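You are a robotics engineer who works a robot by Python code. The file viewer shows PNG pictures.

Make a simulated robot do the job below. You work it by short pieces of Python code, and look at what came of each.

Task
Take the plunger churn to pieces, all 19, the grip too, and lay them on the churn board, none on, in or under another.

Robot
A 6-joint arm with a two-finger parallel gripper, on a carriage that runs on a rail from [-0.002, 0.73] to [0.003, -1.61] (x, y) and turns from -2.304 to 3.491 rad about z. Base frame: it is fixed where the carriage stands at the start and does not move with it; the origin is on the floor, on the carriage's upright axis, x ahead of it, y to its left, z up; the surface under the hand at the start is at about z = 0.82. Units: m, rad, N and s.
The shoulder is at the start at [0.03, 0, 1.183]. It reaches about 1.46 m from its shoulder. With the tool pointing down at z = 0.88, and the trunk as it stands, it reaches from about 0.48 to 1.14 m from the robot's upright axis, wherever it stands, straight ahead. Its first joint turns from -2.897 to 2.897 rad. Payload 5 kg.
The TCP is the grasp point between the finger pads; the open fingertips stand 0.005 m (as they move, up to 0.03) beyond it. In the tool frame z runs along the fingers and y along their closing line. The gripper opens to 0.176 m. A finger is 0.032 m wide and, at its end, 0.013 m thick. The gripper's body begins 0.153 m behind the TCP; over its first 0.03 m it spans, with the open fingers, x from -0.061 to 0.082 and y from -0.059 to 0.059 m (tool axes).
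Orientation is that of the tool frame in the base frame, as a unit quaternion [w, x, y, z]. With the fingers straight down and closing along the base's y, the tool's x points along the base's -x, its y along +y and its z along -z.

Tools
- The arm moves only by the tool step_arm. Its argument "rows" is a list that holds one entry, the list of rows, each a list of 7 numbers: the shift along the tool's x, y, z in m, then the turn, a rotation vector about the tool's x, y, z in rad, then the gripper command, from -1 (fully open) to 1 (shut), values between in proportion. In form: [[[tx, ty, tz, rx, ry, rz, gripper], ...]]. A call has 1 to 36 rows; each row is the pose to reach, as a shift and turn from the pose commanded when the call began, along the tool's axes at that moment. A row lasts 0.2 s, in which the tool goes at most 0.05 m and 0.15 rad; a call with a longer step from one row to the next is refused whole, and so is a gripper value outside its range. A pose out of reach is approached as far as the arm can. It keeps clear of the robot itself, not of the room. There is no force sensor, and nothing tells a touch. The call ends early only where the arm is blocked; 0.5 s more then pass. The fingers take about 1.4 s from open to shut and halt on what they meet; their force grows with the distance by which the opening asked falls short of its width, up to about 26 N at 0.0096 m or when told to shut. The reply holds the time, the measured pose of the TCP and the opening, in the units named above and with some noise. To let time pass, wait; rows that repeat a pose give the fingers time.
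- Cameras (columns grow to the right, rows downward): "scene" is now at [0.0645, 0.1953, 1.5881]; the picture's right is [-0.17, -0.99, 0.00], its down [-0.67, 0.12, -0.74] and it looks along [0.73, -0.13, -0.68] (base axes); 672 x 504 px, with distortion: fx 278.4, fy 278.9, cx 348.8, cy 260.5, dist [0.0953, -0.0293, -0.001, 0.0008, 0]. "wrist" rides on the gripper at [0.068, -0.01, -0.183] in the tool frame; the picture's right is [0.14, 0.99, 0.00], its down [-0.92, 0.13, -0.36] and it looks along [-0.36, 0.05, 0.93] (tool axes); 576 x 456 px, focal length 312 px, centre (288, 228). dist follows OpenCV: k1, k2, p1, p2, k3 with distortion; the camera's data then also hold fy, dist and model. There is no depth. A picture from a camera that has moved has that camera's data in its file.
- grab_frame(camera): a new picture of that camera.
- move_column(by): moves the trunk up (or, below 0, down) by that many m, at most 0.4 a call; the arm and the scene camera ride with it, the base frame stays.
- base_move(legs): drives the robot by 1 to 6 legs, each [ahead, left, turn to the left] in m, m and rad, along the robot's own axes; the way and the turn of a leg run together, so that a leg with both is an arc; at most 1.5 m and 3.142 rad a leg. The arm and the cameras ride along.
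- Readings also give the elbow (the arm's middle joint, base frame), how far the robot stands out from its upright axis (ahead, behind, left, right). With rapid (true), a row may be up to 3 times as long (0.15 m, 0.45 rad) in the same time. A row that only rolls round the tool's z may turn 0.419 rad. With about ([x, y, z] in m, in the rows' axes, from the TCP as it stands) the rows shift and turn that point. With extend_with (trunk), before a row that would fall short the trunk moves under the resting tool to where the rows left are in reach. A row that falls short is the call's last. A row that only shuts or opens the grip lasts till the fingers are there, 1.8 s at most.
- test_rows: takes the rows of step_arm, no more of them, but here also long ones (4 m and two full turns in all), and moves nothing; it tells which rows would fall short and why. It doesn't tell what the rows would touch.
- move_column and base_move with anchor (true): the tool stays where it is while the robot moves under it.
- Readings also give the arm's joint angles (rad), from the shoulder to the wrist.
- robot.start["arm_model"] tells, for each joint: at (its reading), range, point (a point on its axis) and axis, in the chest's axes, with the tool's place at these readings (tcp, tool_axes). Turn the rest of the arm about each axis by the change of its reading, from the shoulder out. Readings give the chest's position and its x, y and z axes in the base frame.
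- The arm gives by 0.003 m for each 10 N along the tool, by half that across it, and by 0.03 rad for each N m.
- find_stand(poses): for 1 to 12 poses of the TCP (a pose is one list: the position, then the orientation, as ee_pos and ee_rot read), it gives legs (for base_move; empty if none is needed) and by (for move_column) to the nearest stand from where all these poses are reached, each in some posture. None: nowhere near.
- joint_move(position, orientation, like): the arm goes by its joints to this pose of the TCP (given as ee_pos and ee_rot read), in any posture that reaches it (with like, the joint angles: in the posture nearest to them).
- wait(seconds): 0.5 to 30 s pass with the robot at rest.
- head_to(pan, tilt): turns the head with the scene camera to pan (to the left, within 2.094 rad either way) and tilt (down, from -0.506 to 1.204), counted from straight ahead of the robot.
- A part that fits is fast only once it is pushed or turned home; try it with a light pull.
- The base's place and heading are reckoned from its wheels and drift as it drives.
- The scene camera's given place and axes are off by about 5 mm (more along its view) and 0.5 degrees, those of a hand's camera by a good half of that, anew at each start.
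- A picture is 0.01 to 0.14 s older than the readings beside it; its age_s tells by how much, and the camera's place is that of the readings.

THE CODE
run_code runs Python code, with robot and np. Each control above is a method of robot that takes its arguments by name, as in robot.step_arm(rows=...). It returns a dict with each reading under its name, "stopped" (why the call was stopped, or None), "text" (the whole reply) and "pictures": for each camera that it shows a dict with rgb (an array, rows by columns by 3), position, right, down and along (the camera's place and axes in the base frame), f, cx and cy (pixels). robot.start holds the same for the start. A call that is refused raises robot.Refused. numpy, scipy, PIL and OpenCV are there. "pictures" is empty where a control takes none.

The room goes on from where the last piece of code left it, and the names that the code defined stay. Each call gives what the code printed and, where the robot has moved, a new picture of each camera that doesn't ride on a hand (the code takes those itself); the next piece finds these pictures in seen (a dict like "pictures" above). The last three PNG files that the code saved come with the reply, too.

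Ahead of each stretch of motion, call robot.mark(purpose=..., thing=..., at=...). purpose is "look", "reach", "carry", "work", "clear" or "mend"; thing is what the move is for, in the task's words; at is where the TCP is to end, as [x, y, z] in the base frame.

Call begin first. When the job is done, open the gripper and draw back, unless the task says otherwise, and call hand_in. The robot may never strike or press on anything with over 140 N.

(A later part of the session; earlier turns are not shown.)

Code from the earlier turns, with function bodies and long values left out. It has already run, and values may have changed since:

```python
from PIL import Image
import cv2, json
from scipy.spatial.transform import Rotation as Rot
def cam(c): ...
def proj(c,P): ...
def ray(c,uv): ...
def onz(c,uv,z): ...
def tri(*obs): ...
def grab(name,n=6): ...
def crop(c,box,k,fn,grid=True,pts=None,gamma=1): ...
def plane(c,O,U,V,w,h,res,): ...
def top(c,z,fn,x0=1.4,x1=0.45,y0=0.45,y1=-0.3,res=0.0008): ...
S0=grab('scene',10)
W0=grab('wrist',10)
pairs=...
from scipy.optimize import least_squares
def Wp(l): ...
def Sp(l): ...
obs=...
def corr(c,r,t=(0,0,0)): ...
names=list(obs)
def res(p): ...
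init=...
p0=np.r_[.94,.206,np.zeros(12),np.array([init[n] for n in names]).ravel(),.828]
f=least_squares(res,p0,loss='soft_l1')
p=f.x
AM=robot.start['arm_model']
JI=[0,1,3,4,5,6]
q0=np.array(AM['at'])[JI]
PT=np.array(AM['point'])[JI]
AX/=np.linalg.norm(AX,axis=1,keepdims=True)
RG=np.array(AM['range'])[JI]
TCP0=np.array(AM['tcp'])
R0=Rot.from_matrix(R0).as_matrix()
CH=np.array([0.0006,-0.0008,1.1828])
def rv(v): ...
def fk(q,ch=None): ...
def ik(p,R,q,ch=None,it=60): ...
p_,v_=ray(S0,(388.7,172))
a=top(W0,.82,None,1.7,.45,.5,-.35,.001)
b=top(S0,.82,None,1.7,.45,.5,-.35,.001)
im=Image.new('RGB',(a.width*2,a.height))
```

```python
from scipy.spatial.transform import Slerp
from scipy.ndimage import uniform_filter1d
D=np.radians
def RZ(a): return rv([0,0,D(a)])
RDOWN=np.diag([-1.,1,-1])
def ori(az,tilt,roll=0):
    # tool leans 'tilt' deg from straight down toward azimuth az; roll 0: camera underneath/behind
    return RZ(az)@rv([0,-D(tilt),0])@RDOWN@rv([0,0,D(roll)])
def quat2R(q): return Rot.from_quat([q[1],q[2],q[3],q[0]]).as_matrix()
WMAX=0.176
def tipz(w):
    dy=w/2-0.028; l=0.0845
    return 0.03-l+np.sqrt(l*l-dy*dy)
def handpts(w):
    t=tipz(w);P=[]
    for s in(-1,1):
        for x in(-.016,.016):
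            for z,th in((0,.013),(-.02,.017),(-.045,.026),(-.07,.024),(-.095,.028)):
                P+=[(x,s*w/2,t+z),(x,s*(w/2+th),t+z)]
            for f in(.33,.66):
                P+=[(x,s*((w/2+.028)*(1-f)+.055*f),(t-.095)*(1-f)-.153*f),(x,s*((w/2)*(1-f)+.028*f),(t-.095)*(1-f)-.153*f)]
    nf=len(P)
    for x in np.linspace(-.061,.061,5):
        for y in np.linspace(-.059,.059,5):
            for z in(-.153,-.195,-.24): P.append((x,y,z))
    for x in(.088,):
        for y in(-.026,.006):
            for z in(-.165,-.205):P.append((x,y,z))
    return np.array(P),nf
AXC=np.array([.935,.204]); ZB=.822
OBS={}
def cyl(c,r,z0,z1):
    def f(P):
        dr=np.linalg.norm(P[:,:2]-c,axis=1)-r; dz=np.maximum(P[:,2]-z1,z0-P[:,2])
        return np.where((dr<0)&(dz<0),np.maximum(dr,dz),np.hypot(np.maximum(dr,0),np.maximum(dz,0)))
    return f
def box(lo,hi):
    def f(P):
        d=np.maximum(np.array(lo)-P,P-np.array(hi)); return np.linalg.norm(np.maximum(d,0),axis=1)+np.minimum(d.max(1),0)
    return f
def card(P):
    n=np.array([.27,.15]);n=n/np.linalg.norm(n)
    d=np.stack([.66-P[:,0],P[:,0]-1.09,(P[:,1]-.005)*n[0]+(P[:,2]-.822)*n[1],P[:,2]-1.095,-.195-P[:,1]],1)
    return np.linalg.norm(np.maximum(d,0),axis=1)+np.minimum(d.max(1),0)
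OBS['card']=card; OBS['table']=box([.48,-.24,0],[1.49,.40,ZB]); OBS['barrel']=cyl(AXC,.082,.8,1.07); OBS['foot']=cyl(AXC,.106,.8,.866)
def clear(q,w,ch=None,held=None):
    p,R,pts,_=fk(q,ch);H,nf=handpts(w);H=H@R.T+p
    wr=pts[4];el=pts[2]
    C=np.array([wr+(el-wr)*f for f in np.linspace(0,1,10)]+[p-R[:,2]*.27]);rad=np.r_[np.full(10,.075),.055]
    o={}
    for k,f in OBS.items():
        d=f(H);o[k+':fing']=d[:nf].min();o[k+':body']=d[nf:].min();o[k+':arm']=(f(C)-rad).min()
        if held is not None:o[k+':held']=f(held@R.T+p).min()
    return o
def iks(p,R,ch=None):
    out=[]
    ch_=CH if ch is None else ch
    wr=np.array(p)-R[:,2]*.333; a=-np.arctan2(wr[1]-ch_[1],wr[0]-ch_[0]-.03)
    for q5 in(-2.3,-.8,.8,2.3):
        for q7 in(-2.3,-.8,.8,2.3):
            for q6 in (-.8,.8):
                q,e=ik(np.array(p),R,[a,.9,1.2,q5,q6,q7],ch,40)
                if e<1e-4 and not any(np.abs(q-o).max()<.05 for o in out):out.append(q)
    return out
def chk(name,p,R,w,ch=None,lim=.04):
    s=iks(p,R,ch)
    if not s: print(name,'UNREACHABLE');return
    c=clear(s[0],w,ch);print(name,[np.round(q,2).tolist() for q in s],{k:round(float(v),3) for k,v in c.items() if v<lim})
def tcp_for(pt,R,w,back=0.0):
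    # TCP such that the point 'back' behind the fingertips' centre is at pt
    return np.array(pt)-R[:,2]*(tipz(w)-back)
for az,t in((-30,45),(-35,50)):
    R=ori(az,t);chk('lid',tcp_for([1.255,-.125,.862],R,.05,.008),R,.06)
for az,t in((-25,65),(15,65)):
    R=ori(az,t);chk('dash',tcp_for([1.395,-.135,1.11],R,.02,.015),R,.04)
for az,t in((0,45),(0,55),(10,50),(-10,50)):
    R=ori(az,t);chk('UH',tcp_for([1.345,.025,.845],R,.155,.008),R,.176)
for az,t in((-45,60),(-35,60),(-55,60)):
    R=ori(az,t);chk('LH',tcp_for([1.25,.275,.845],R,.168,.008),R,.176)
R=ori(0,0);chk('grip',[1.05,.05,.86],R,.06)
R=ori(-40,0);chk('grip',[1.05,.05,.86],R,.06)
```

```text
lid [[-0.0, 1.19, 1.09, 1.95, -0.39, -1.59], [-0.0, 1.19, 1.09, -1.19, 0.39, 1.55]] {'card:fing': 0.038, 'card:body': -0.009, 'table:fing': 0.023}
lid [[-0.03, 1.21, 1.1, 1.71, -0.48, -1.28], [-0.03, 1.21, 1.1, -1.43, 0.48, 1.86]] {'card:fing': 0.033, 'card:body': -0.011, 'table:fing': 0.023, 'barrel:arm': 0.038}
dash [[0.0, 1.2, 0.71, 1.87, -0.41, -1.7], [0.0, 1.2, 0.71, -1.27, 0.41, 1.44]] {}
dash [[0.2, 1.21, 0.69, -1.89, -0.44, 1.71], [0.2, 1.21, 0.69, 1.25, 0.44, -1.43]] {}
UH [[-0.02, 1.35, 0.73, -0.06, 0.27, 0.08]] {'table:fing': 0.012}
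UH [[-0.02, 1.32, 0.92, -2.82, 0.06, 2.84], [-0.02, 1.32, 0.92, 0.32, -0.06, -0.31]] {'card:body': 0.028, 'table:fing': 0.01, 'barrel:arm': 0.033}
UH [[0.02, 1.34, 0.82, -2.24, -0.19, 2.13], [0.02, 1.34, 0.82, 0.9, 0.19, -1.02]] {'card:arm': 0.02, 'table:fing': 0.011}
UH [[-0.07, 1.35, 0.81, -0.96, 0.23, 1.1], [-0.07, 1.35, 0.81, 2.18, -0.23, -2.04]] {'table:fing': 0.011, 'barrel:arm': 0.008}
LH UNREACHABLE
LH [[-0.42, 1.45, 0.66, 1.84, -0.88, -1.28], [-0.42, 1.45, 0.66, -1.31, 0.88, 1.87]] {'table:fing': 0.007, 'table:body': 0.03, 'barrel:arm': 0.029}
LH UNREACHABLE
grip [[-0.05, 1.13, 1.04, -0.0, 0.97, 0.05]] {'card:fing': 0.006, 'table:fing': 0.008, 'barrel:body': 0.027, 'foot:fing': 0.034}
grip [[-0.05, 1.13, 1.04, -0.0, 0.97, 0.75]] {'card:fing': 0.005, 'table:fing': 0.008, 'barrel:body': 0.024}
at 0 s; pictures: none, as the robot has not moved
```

```python
class St: pass
st=St(); st.p=np.array(robot.start['ee_pos']); st.R=quat2R(robot.start['ee_rot']); st.w=WMAX; st.r=robot.start
VIEWS=[]
def view(tag,n=5):
    c=grab('wrist',n); c['tag']=tag; c['p']=st.p.copy(); c['R']=st.R.copy(); c['w']=st.r['width']; VIEWS.append(c); return c
W0['tag']='start';W0['p']=st.p.copy();W0['R']=st.R.copy();W0['w']=.176;VIEWS.append(W0)
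def wp(p=None,R=None,w=None,v=.22,om=.68,T=0): return dict(p=p,R=R,w=w,v=v,om=om,T=T)
def plan(ws,Tf=.4,start=None):
    p,R,w=(st.p,st.R,st.w) if start is None else start
    dt=.02;Ps=[p];Qs=[Rot.from_matrix(R).as_quat()];Ws=[w]
    for a in ws:
        p2=p if a['p'] is None else np.array(a['p'],float);R2=R if a['R'] is None else a['R'];w2=w if a['w'] is None else a['w']
        d=Rot.from_matrix(R.T@R2).as_rotvec()
        T=max(np.linalg.norm(p2-p)/a['v'],np.linalg.norm(d)/a['om'],a['T'],dt);n=int(np.ceil(T/dt))
        f=np.arange(1,n+1)/n
        Ps+=list(p+(p2-p)*f[:,None]);Qs+=list((Rot.from_matrix(R)*Rot.from_rotvec(d*f[:,None])).as_quat());Ws+=list(w+(w2-w)*f)
        p,R,w=p2,R2,w2
    Qs=np.array(Qs)
    for i in range(1,len(Qs)):
        if Qs[i]@Qs[i-1]<0:Qs[i]*=-1
    A=np.c_[np.array(Ps),Qs,Ws];k=int(round(Tf/dt))|1
    A=np.r_[np.repeat(A[:1],k//2,0),A,np.repeat(A[-1:],k//2,0)]
    B=uniform_filter1d(A,k,axis=0,mode='nearest');B[-1]=A[-1]
    n=max(1,int(np.ceil((len(B)-1)/10-.15)));idx=np.linspace(0,len(B)-1,n+1)[1:]
    B=np.array([np.interp(idx,np.arange(len(B)),B[:,j]) for j in range(8)]).T
    return [(b[:3],Rot.from_quat(b[3:7]).as_matrix(),b[7]) for b in B]
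def curq(): return np.array(st.r['joint angles'])[JI]
def sim(path,held=None,lim=.03,q=None,ch=None,wfix=None,quiet=False):
    q=curq() if q is None else q; ch=np.array(st.r['chest position']) if ch is None else ch
    worst={};mx=np.zeros(6);err=0;qs=[q]
    for i,(p,R,w) in enumerate(path):
        q2,e=ik(p,R,q,ch);mx=np.maximum(mx,np.abs(q2-q));q=q2;err=max(err,e);qs.append(q)
        for k,v in clear(q,max(w,0) if wfix is None else wfix,ch,held).items():
            if v<worst.get(k,(9,))[0]:worst[k]=(round(float(v),3),i)
    qs=np.array(qs)
    if not quiet: print('rows',len(path),'err %.4f'%err,'maxdq',mx.round(2),'qend',q.round(2),'min|q6| %.2f'%np.abs(qs[:,4]).min(),'minq4 %.2f'%qs[:,2].min(),{k:v for k,v in worst.items() if v[0]<lim})
    return dict(q=q,err=err,mx=mx,worst=worst,qs=qs)
def rows_of(path):
    return [[*map(float,st.R.T@(p-st.p)),*map(float,Rot.from_matrix(st.R.T@R).as_rotvec()),float(np.clip(1-2*w/WMAX,-1,1))] for p,R,w in path]
def report():
    r=st.r;dp=np.array(r['ee_pos'])-st.p;dr=Rot.from_matrix(quat2R(r['ee_rot'])@st.R.T).as_rotvec()
    print('t',r['t'],'pos',r['ee_pos'],'dp',dp.round(4),'dr',dr.round(3),'width',r['width'],'q',curq().round(2),'chest',r['chest position'],'stopped',r['stopped'])
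def run(path):
    k=int(np.ceil(len(path)/36));m=int(np.ceil(len(path)/k))
    for i in range(0,len(path),m):
        part=path[i:i+m];r=robot.step_arm(rows=[rows_of(part)]);st.r=r
        st.p,st.R,st.w=part[-1]
        if r['stopped']:
            print('STOPPED',r['text']);st.p=np.array(r['ee_pos']);st.R=quat2R(r['ee_rot']);return False
    report();return True
def setw(w,n=1): return run([(st.p,st.R,w)]*n)
def mark(pu,th,at): robot.mark(purpose=pu,thing=th,at=[float(x) for x in at])
G=np.array([.934,.204,1.178])
path=plan([wp(G,w=.075,v=.1)]);sim(path)
mark('reach','the grip',G);run(path)
W1=view('pregrip');S1=grab('scene')
crop(W1,(0,0,576,456),2,'w.png');crop(S1,(265,130,345,240),9,'s.png')
```

```text
rows 7 err 0.0000 maxdq [0.   0.03 0.06 0.   0.03 0.  ] qend [-0.22  0.74  1.19 -0.    1.21  0.22] min|q6| 1.05 minq4 1.19 {}
t 1.9 pos [0.9341, 0.2034, 1.1773] dp [ 0.0001 -0.0006 -0.0007] dr [0.    0.002 0.   ] width 0.0749 q [-0.22  0.74  1.19 -0.    1.22  0.22] chest [0.0006, -0.0009, 1.1828] stopped None
at 2 s; pictures: scene, w.png, s.png
```

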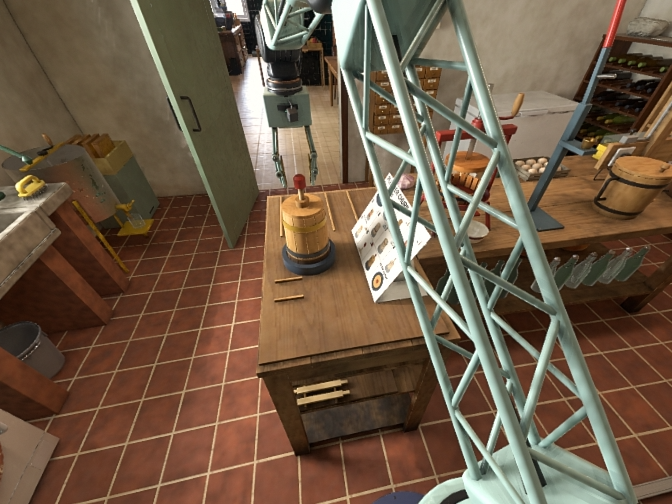

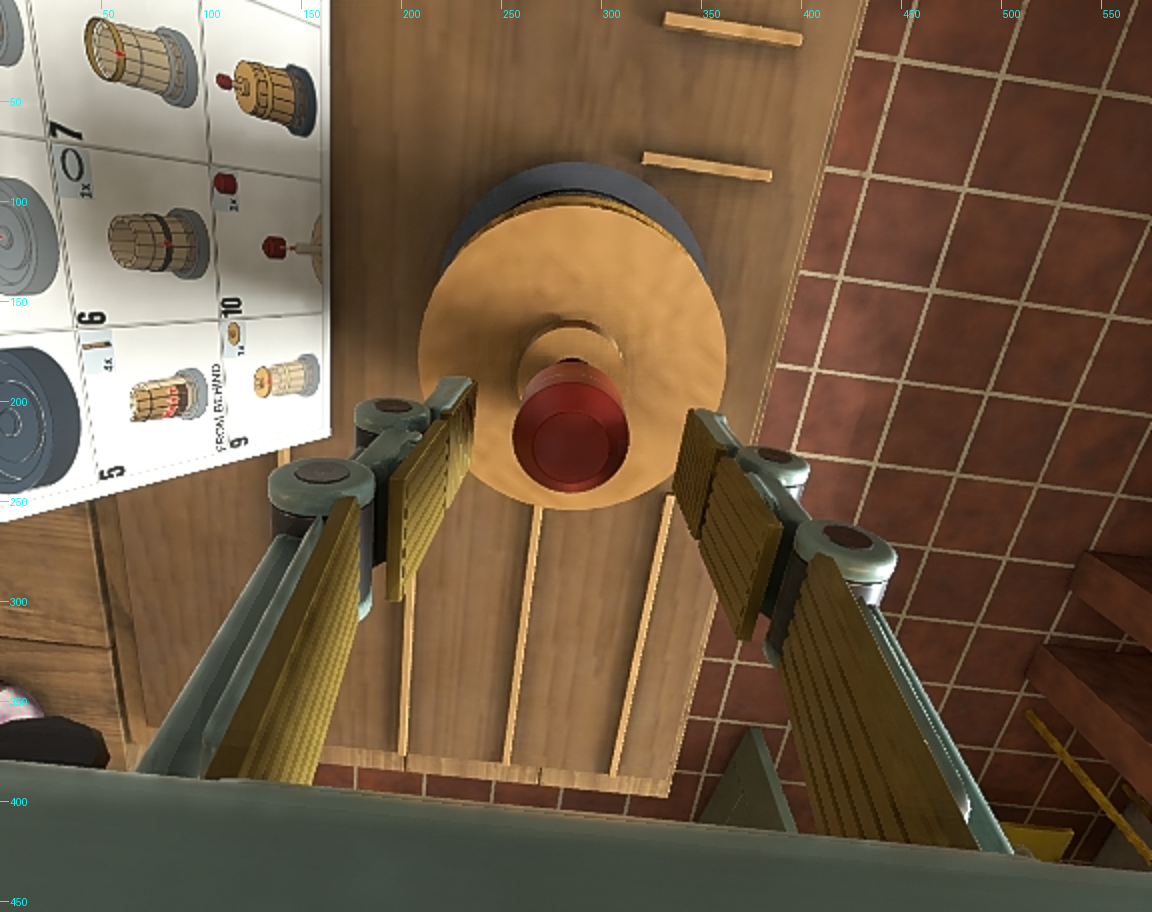

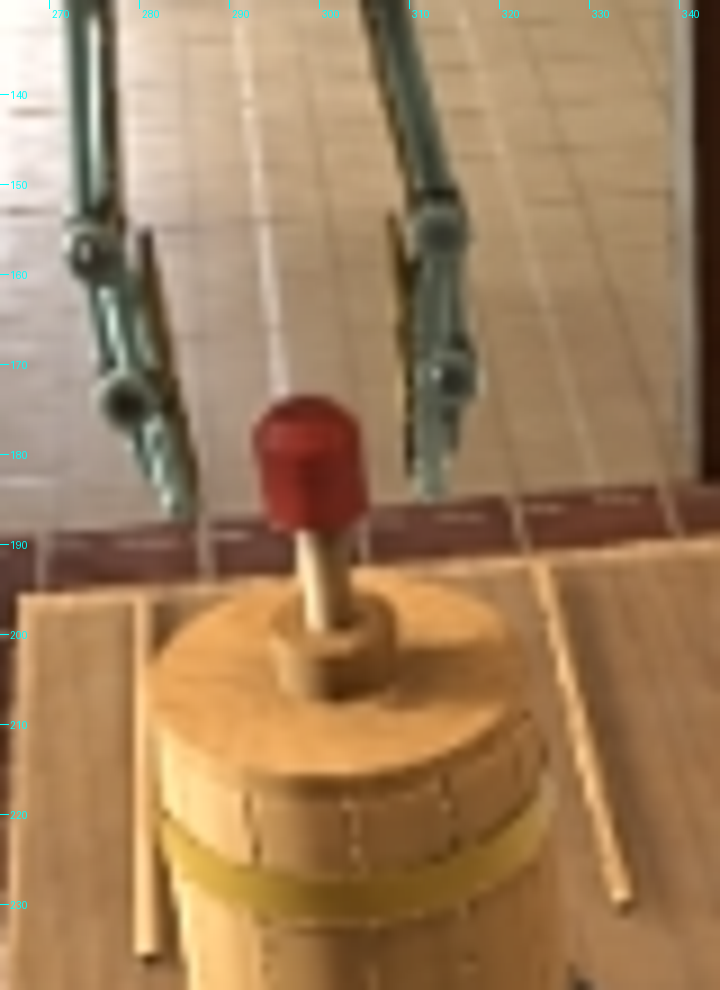

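```python
crop(W1,(200,70,400,270),6,'w.png',gamma=.8)
crop(W1,(130,240,400,410),4.5,'w2.png')
crop(W1,(310,0,420,100),8,'w3.png')
```

```text
at 2 s; pictures: w.png, w2.png, w3.png
```

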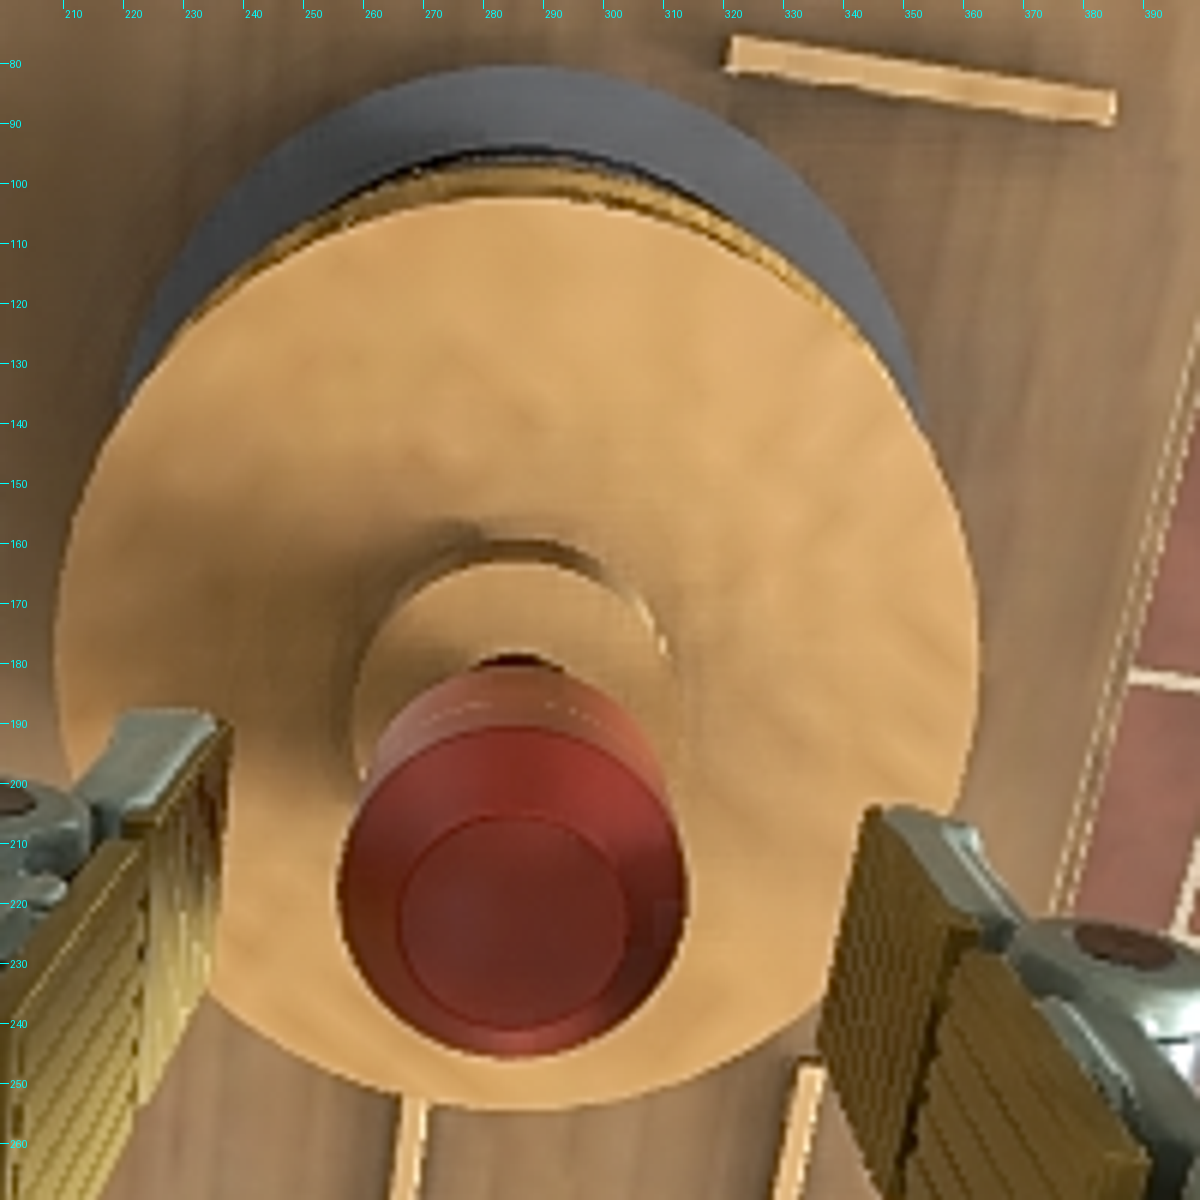

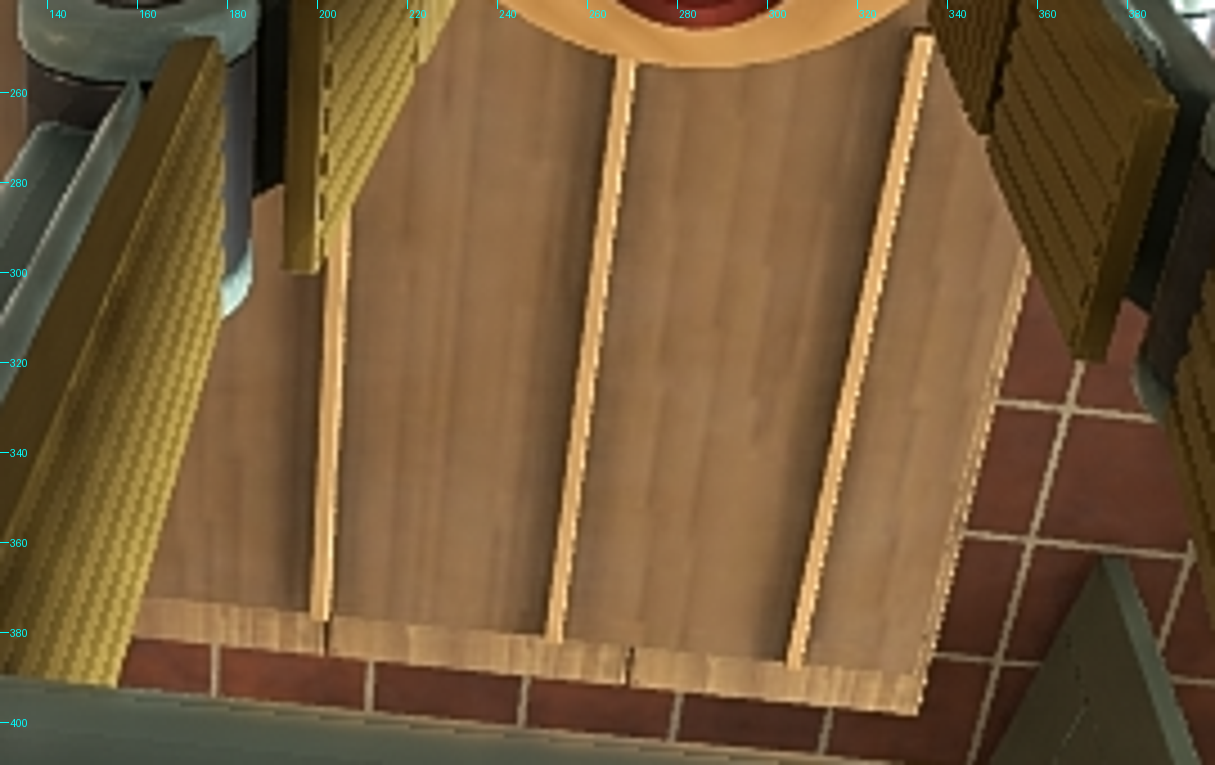

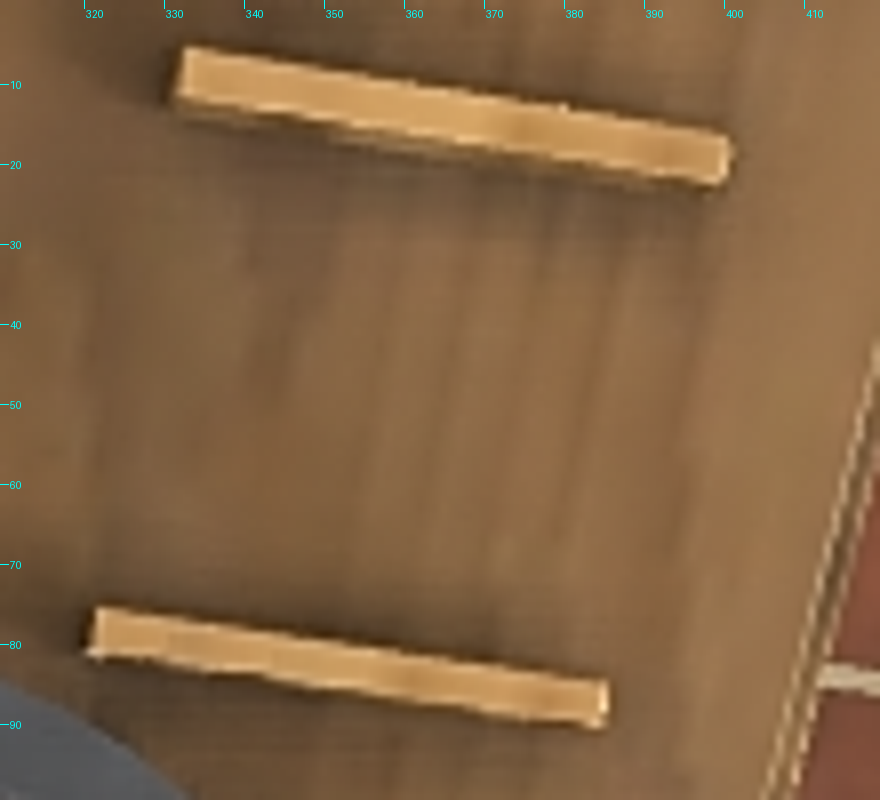

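```python
def Z(o,k,l): return [(o[0]+x/k-.5,o[1]+y/k-.5) for x,y in l]
CAM={'S0':S0,'W0':W0,'W1':W1}
CO=[]
for n,(a,b) in obs.items(): CO+=[(n,'W0',a),(n,'S0',b)]
z1=lambda l:Z((200,70),6,l)
CO+=[('lid','W1',z1([(55,640),(75,520),(125,412),(195,325),(340,230),(510,197),(690,230),(840,325),(930,450),(972,570),(981,670),(955,815),(820,990),(680,1085),(520,1110),(400,1094),(300,1055),(215,993),(75,780)])),
('footo','W1',z1([(125,385),(175,258),(270,150),(390,84),(520,65),(650,87),(770,158),(870,270),(920,390)])),
('footi','W1',z1([(350,190),(430,155),(520,145),(610,157),(690,190)])),
('colt','W1',z1([(353,720),(375,640),(440,580),(520,562),(600,582),(660,645),(682,730)])),
('colb','W1',z1([(440,560),(520,538),(580,550)])),
('gript','W1',z1([(397,920),(430,845),(512,812),(595,845),(629,925),(595,1000),(512,1031),(430,998)])),
('grips','W1',z1([(336,895),(365,800),(430,745),(515,726),(600,747),(665,808),(690,895),(650,1000),(512,1058),(385,1005)])),
('gripb','W1',z1([(385,735),(440,685),(515,666),(590,686),(645,735)]))]
PO=[]
for k in('b1L','b1R','b2L','b2R','long3','cardcorner'): PO+=[(k,'S0',pairs[k][0]),(k,'W0',pairs[k][1])]
z3=lambda l:Z((310,0),8,l)
for k,uv in zip(('b1L','b1R','b2L','b2R'),z3([(730,160),(180,72),(608,704),(93,631)])):PO.append((k,'W1',uv))
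PO+=[('cardcorner','W1',(164.5,216.7)),('long1','W1',z1([(812,1060)])[0]),('long1','S0',(280.7,234.7))]
z2=lambda l:Z((130,240),4.5,l)
PO+=[('l3far','W1',z2([(320,619)])[0]),('l3far','S0',(324.5,192.5)),('FL','W1',z2([(918,715)])[0]),('FL','S0',(266.5,195.7))]
# fingertip pad corners: (view, sign y, sign x, uv)
FO=[('W1',-1,1,z1([(234,728)])[0]),('W1',-1,-1,z1([(218,978)])[0]),('W1',1,1,z1([(866,808)])[0]),('W1',1,-1,z1([(816,1045)])[0]),
('W0',-1,1,(152.6,188.5)),('W0',-1,-1,(153,234.7)),('W0',1,1,(426,225)),('W0',1,-1,(411.7,266.5))]
def cc(c,m,e=np.zeros(6)):
    R,p,_,_=cam(c);c=dict(c);R2=rv(m[:3]+e[:3])@R
    c['right'],c['down'],c['along']=R2;c['position']=p+R.T@(m[3:6]+e[3:]);return c
CINIT=dict(init);CCEN={}
def BA(verbose=True):
    global MS,MW,CIR,PTS,AXC,CE
    cn=sorted({c[0] for c in CO});pn=sorted({c[0] for c in PO});vn=[v for v in CAM if v[0]=='W'];fv=sorted({f[0] for f in FO})
    P0=[tri(*[(CAM[v],uv) for k,v,uv in PO if k==n])[0] for n in pn]
    x0=np.r_[np.zeros(12),.934,.204,np.array([CINIT[n] for n in cn]).ravel(),np.ravel(P0),np.zeros(6*len(vn)),[.02]*len(fv),.016]
    i1=14;i2=i1+2*len(cn);i3=i2+3*len(pn);i4=i3+6*len(vn)
    def cams(x):
        C={v:cc(CAM[v],x[6:12],x[i3+6*j:i3+6*j+6]) for j,v in enumerate(vn)}
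        C.update({v:cc(CAM[v],x[:6]) for v in CAM if v[0]=='S'});return C
    def res(x):
        C=cams(x);o=[]
        for n,v,pts in CO:
            r,z=x[i1+2*cn.index(n):][:2];P=onz(C[v],pts,z).reshape(-1,3);d=P[:,:2]-x[12:14];d/=np.linalg.norm(d,axis=1,keepdims=True)
            Q=np.c_[x[12:14]+r*d,np.full(len(d),z)];T=Q+1e-4*np.c_[-d[:,1],d[:,0],0*d[:,0]]
            a=proj(C[v],Q);t=proj(C[v],T)-a;t/=np.linalg.norm(t,axis=1,keepdims=True);e=np.array(pts)-a
            o+=list((e[:,0]*t[:,1]-e[:,1]*t[:,0])/.6)
        for n,v,uv in PO:o+=list((proj(C[v],x[i2+3*pn.index(n):][:3])-uv)/.5)
        for v,sy,sx,uv in FO:
            c=CAM[v];P=c['p']+c['R']@[sx*x[-1],sy*c['w']/2,x[i4+fv.index(v)]];o+=list((proj(C[v],P)-uv)/1.2)
        o+=list(x[:3]/.007)+list(x[3:6]/[.004,.004,.007])+list(x[6:9]/.005)+list(x[9:12]/[.003,.003,.004])
        o+=list(x[i3:i4]/np.tile([.0012]*3+[.0005]*3,len(vn)))
        if 'W0' in fv:o.append((x[i4+fv.index('W0')]-.005)/.001)
        return np.array(o)
    f=least_squares(res,x0,loss='soft_l1',x_scale=.001);x=f.x
    MS=x[:6];MW=x[6:12];AXC=x[12:14].copy();CE=cams(x)
    CIR={n:x[i1+2*i:i1+2*i+2] for i,n in enumerate(cn)};PTS={n:x[i2+3*i:i2+3*i+3] for i,n in enumerate(pn)}
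    print('rms',np.std(f.fun).round(2),'MS',MS,'MW',MW,'axis',AXC,'tips',dict(zip(fv,x[i4:-1].round(4))),'halfw',x[-1])
    if verbose:
        for n in cn:print(n,CIR[n])
        for n in pn:print(n,PTS[n])
BA()
```

```text
rms 0.62 MS [-0.001  -0.006  -0.0082  0.0015 -0.0011 -0.0014] MW [-0.0069 -0.0028 -0.001  -0.0009 -0.0037 -0.0055] axis [0.9262 0.2003] tips {'W0': np.float64(0.0052), 'W1': np.float64(0.0286)} halfw 0.01565312965353143
colb [0.0241 1.0787]
colt [0.0237 1.0987]
footi [0.0872 0.8792]
footo [0.1047 0.8746]
gripb [0.0189 1.1453]
grips [0.0189 1.175 ]
gript [0.0119 1.1828]
hlb [0.0842 0.9037]
hlt [0.0816 0.9206]
hub [0.0775 1.0158]
hut [0.0754 1.0326]
lid [0.0718 1.0775]
FL [1.4718 0.3861 0.8235]
b1L [0.7194 0.337  0.8419]
b1R [0.7202 0.2372 0.8425]
b2L [0.8093 0.3365 0.8438]
b2R [0.81   0.2374 0.8421]
cardcorner [1.0675 0.0009 0.8376]
l3far [1.4419 0.0771 0.8294]
long1 [1.0788 0.3101 0.8464]
long3 [1.0772 0.0797 0.849 ]
at 2 s; pictures: none, as the robot has not moved
```

```python
G=np.array([.9275,.2008,1.181])
mark('reach','the grip',G)
run(plan([wp(G,w=.052,T=.4)],Tf=.2)+[(G,st.R,0.)])
W2=view('gripped')
mark('work','the grip',G+[0,0,.045])
run(plan([wp(G+[0,0,.045],v=.06)]))
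W3=view('griplift');S2=grab('scene')
crop(W2,(180,70,420,290),4,'w.png');crop(W3,(180,70,420,290),4,'w2.png');crop(S2,(265,130,345,280),8,'s.png')
```

```text
t 3.6 pos [0.9283, 0.202, 1.1801] dp [ 0.0008  0.0012 -0.0009] dr [0. 0. 0.] width 0.0376 q [-0.22  0.73  1.21  0.    1.21  0.22] chest [0.0006, -0.0008, 1.1828] stopped None
t 5.3 pos [0.9275, 0.2, 1.2263] dp [ 0.     -0.0008  0.0003] dr [0. 0. 0.] width 0.0376 q [-0.22  0.7   1.15  0.    1.28  0.22] chest [0.0006, -0.0008, 1.1828] stopped None
at 5 s; pictures: scene, w.png, w2.png, s.png
```

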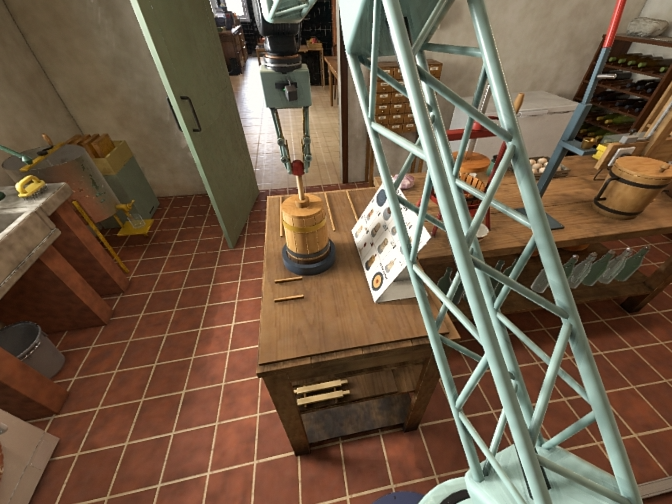

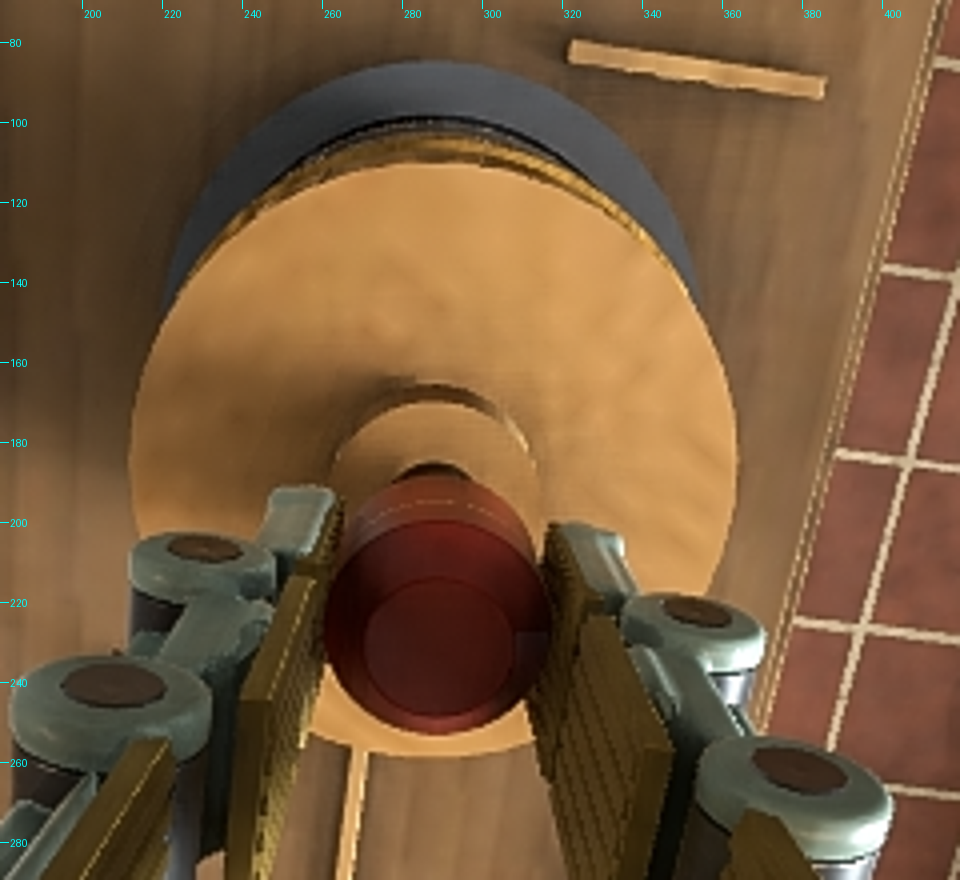

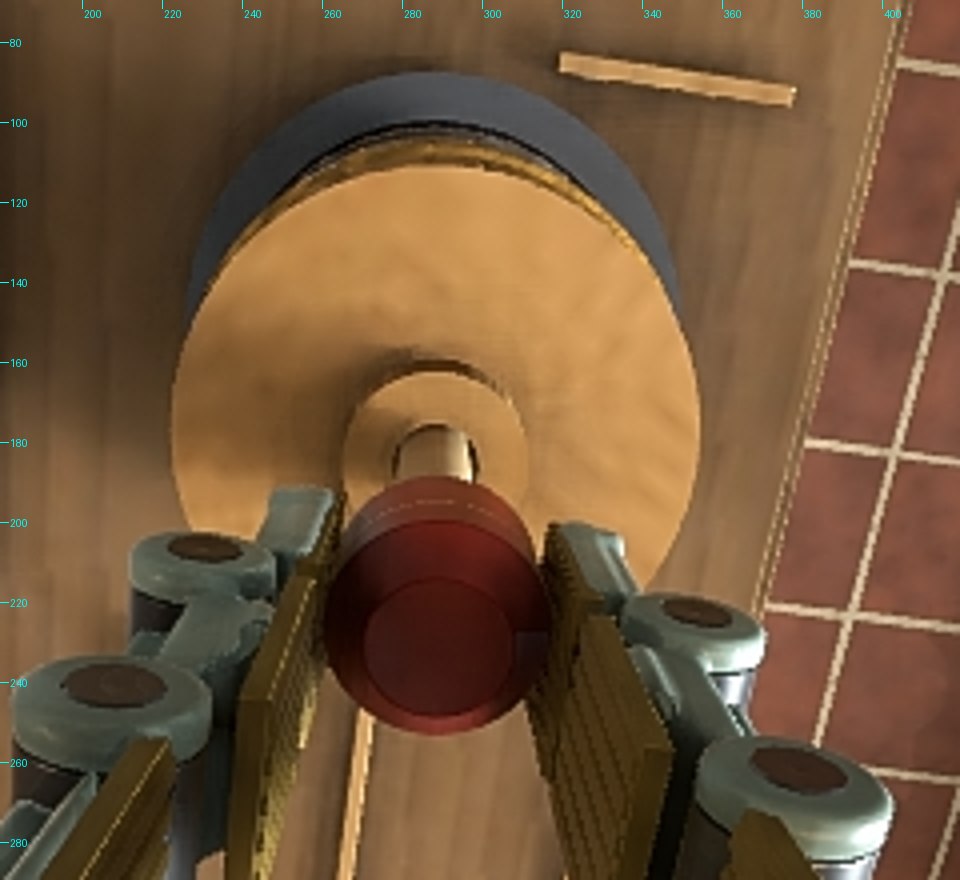

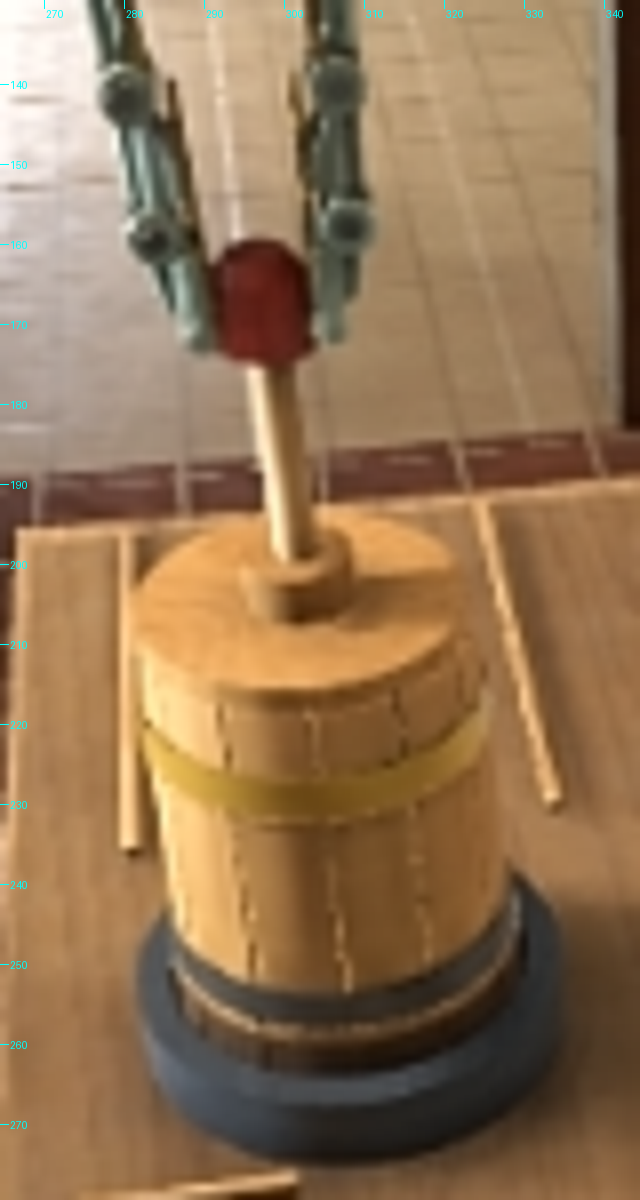

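```python
# card plane from scene corners and wrist corner
A_=np.array([1.078,0.003,.828]);U_=np.array([-1.,0,0]);V_=np.array([0,-.148,.27]);V_/=np.linalg.norm(V_)
def cardim(c,res=.0003): return plane(c,A_+V_*.32,U_,-V_,.43,.33,res)
Image.fromarray(cardim(cc(W2,MW))).save('c2.png');Image.fromarray(cardim(cc(W0,MW))).save('c0.png')
W3b=grab('wrist',20);Image.fromarray(cardim(cc(W3b,MW))).save('c3.png')
```

```text
at 5 s; pictures: c2.png, c0.png, c3.png
```

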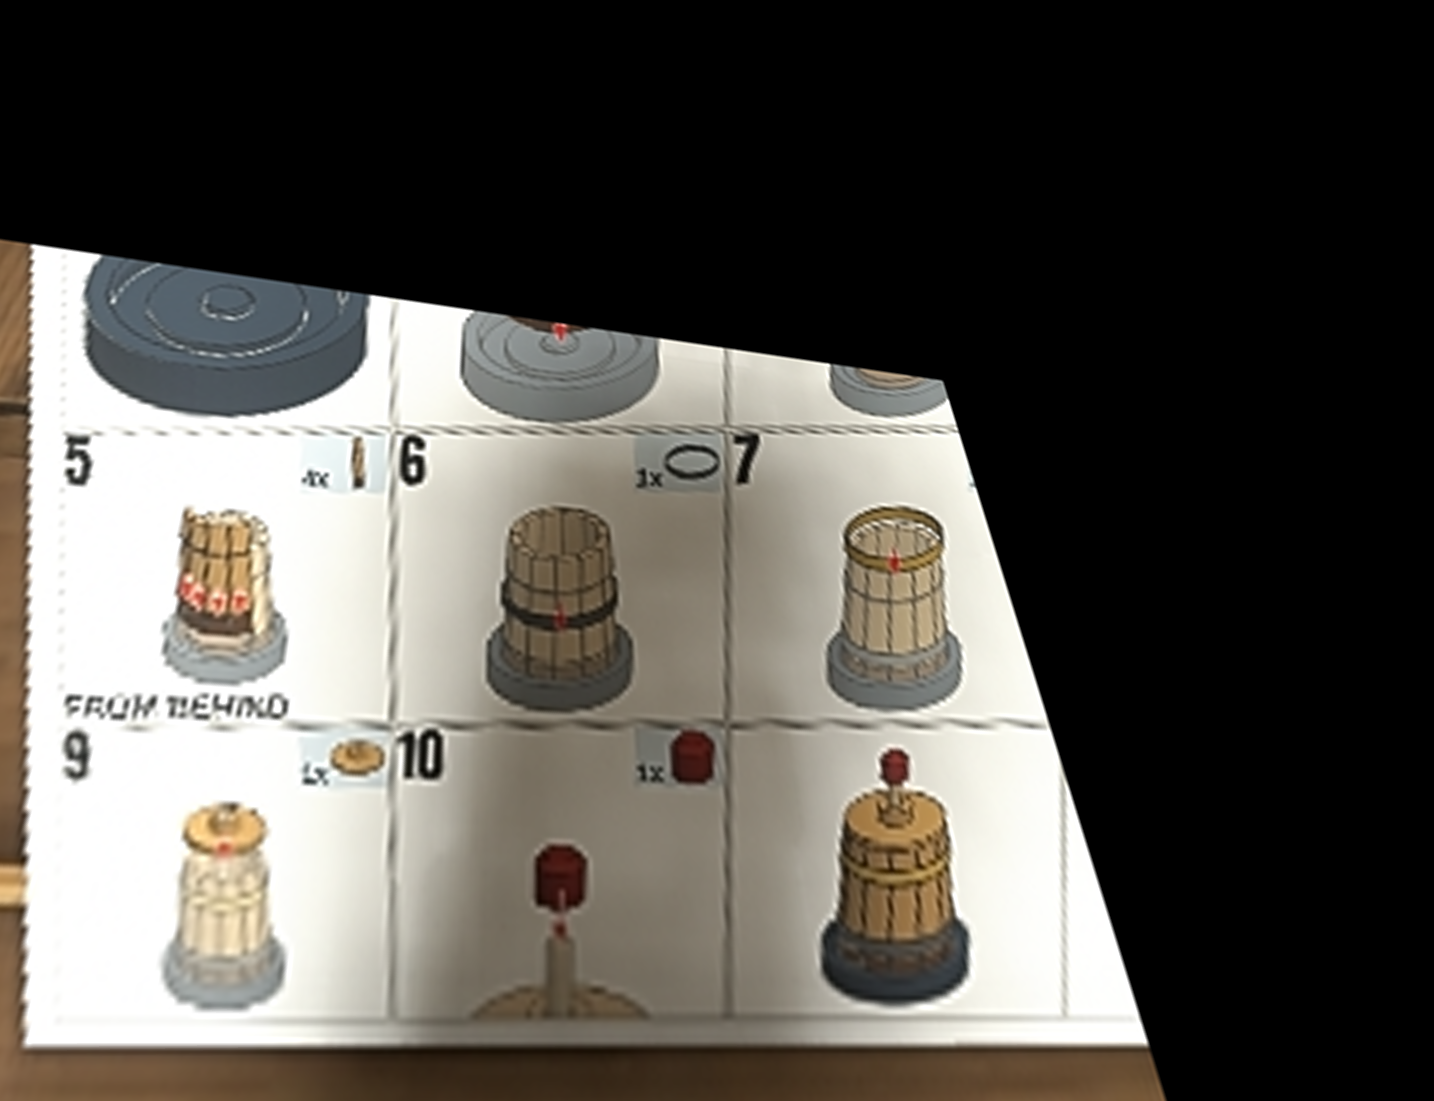

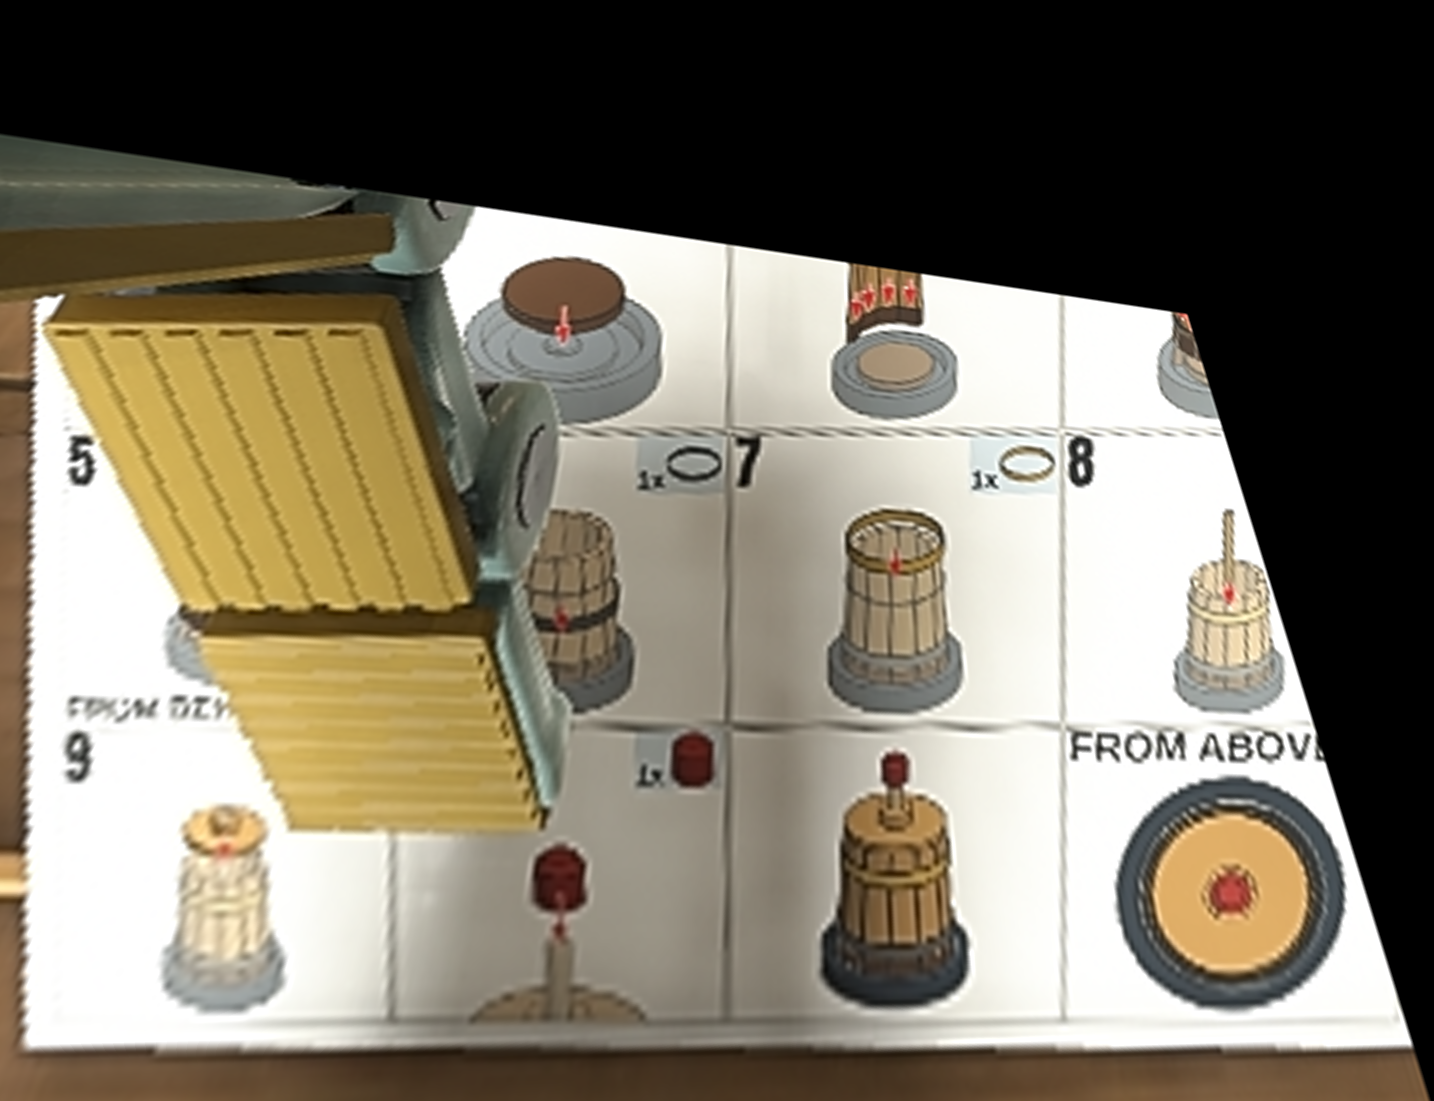

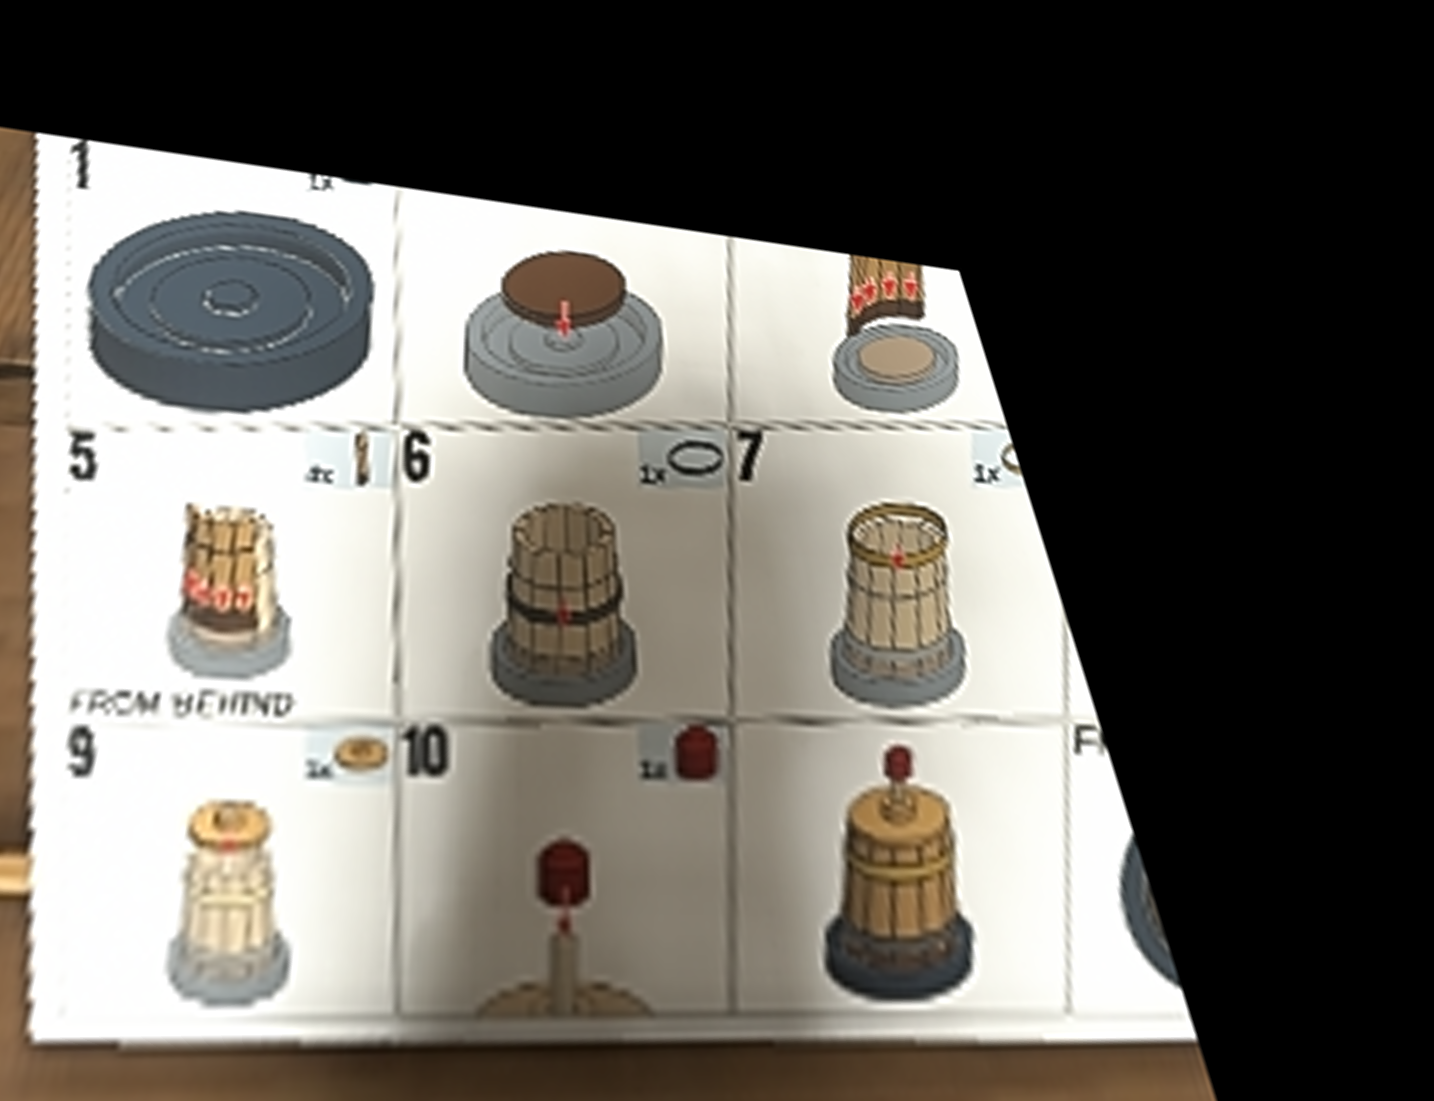

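```python
T=G+[0,0,.205]
path=plan([wp(G+[0,0,.14],v=.12),wp(T,v=.05)]);sim(path)
mark('work','the grip',T);run(path)
W4=view('lift2');S3=grab('scene')
crop(W4,(180,60,420,290),4,'w.png');crop(S3,(255,80,355,280),6,'s.png')
```

```text
rows 13 err 0.0000 maxdq [0.   0.01 0.04 0.   0.04 0.  ] qend [-0.22  0.7   0.83 -0.    1.62  0.22] min|q6| 1.28 minq4 0.83 {}
t 8.3 pos [0.9268, 0.2017, 1.384] dp [-0.0007  0.0009 -0.002 ] dr [0. 0. 0.] width 0.0376 q [-0.22  0.7   0.83  0.    1.61  0.22] chest [0.0006, -0.0008, 1.1828] stopped None
at 8 s; pictures: scene, w.png, s.png
```

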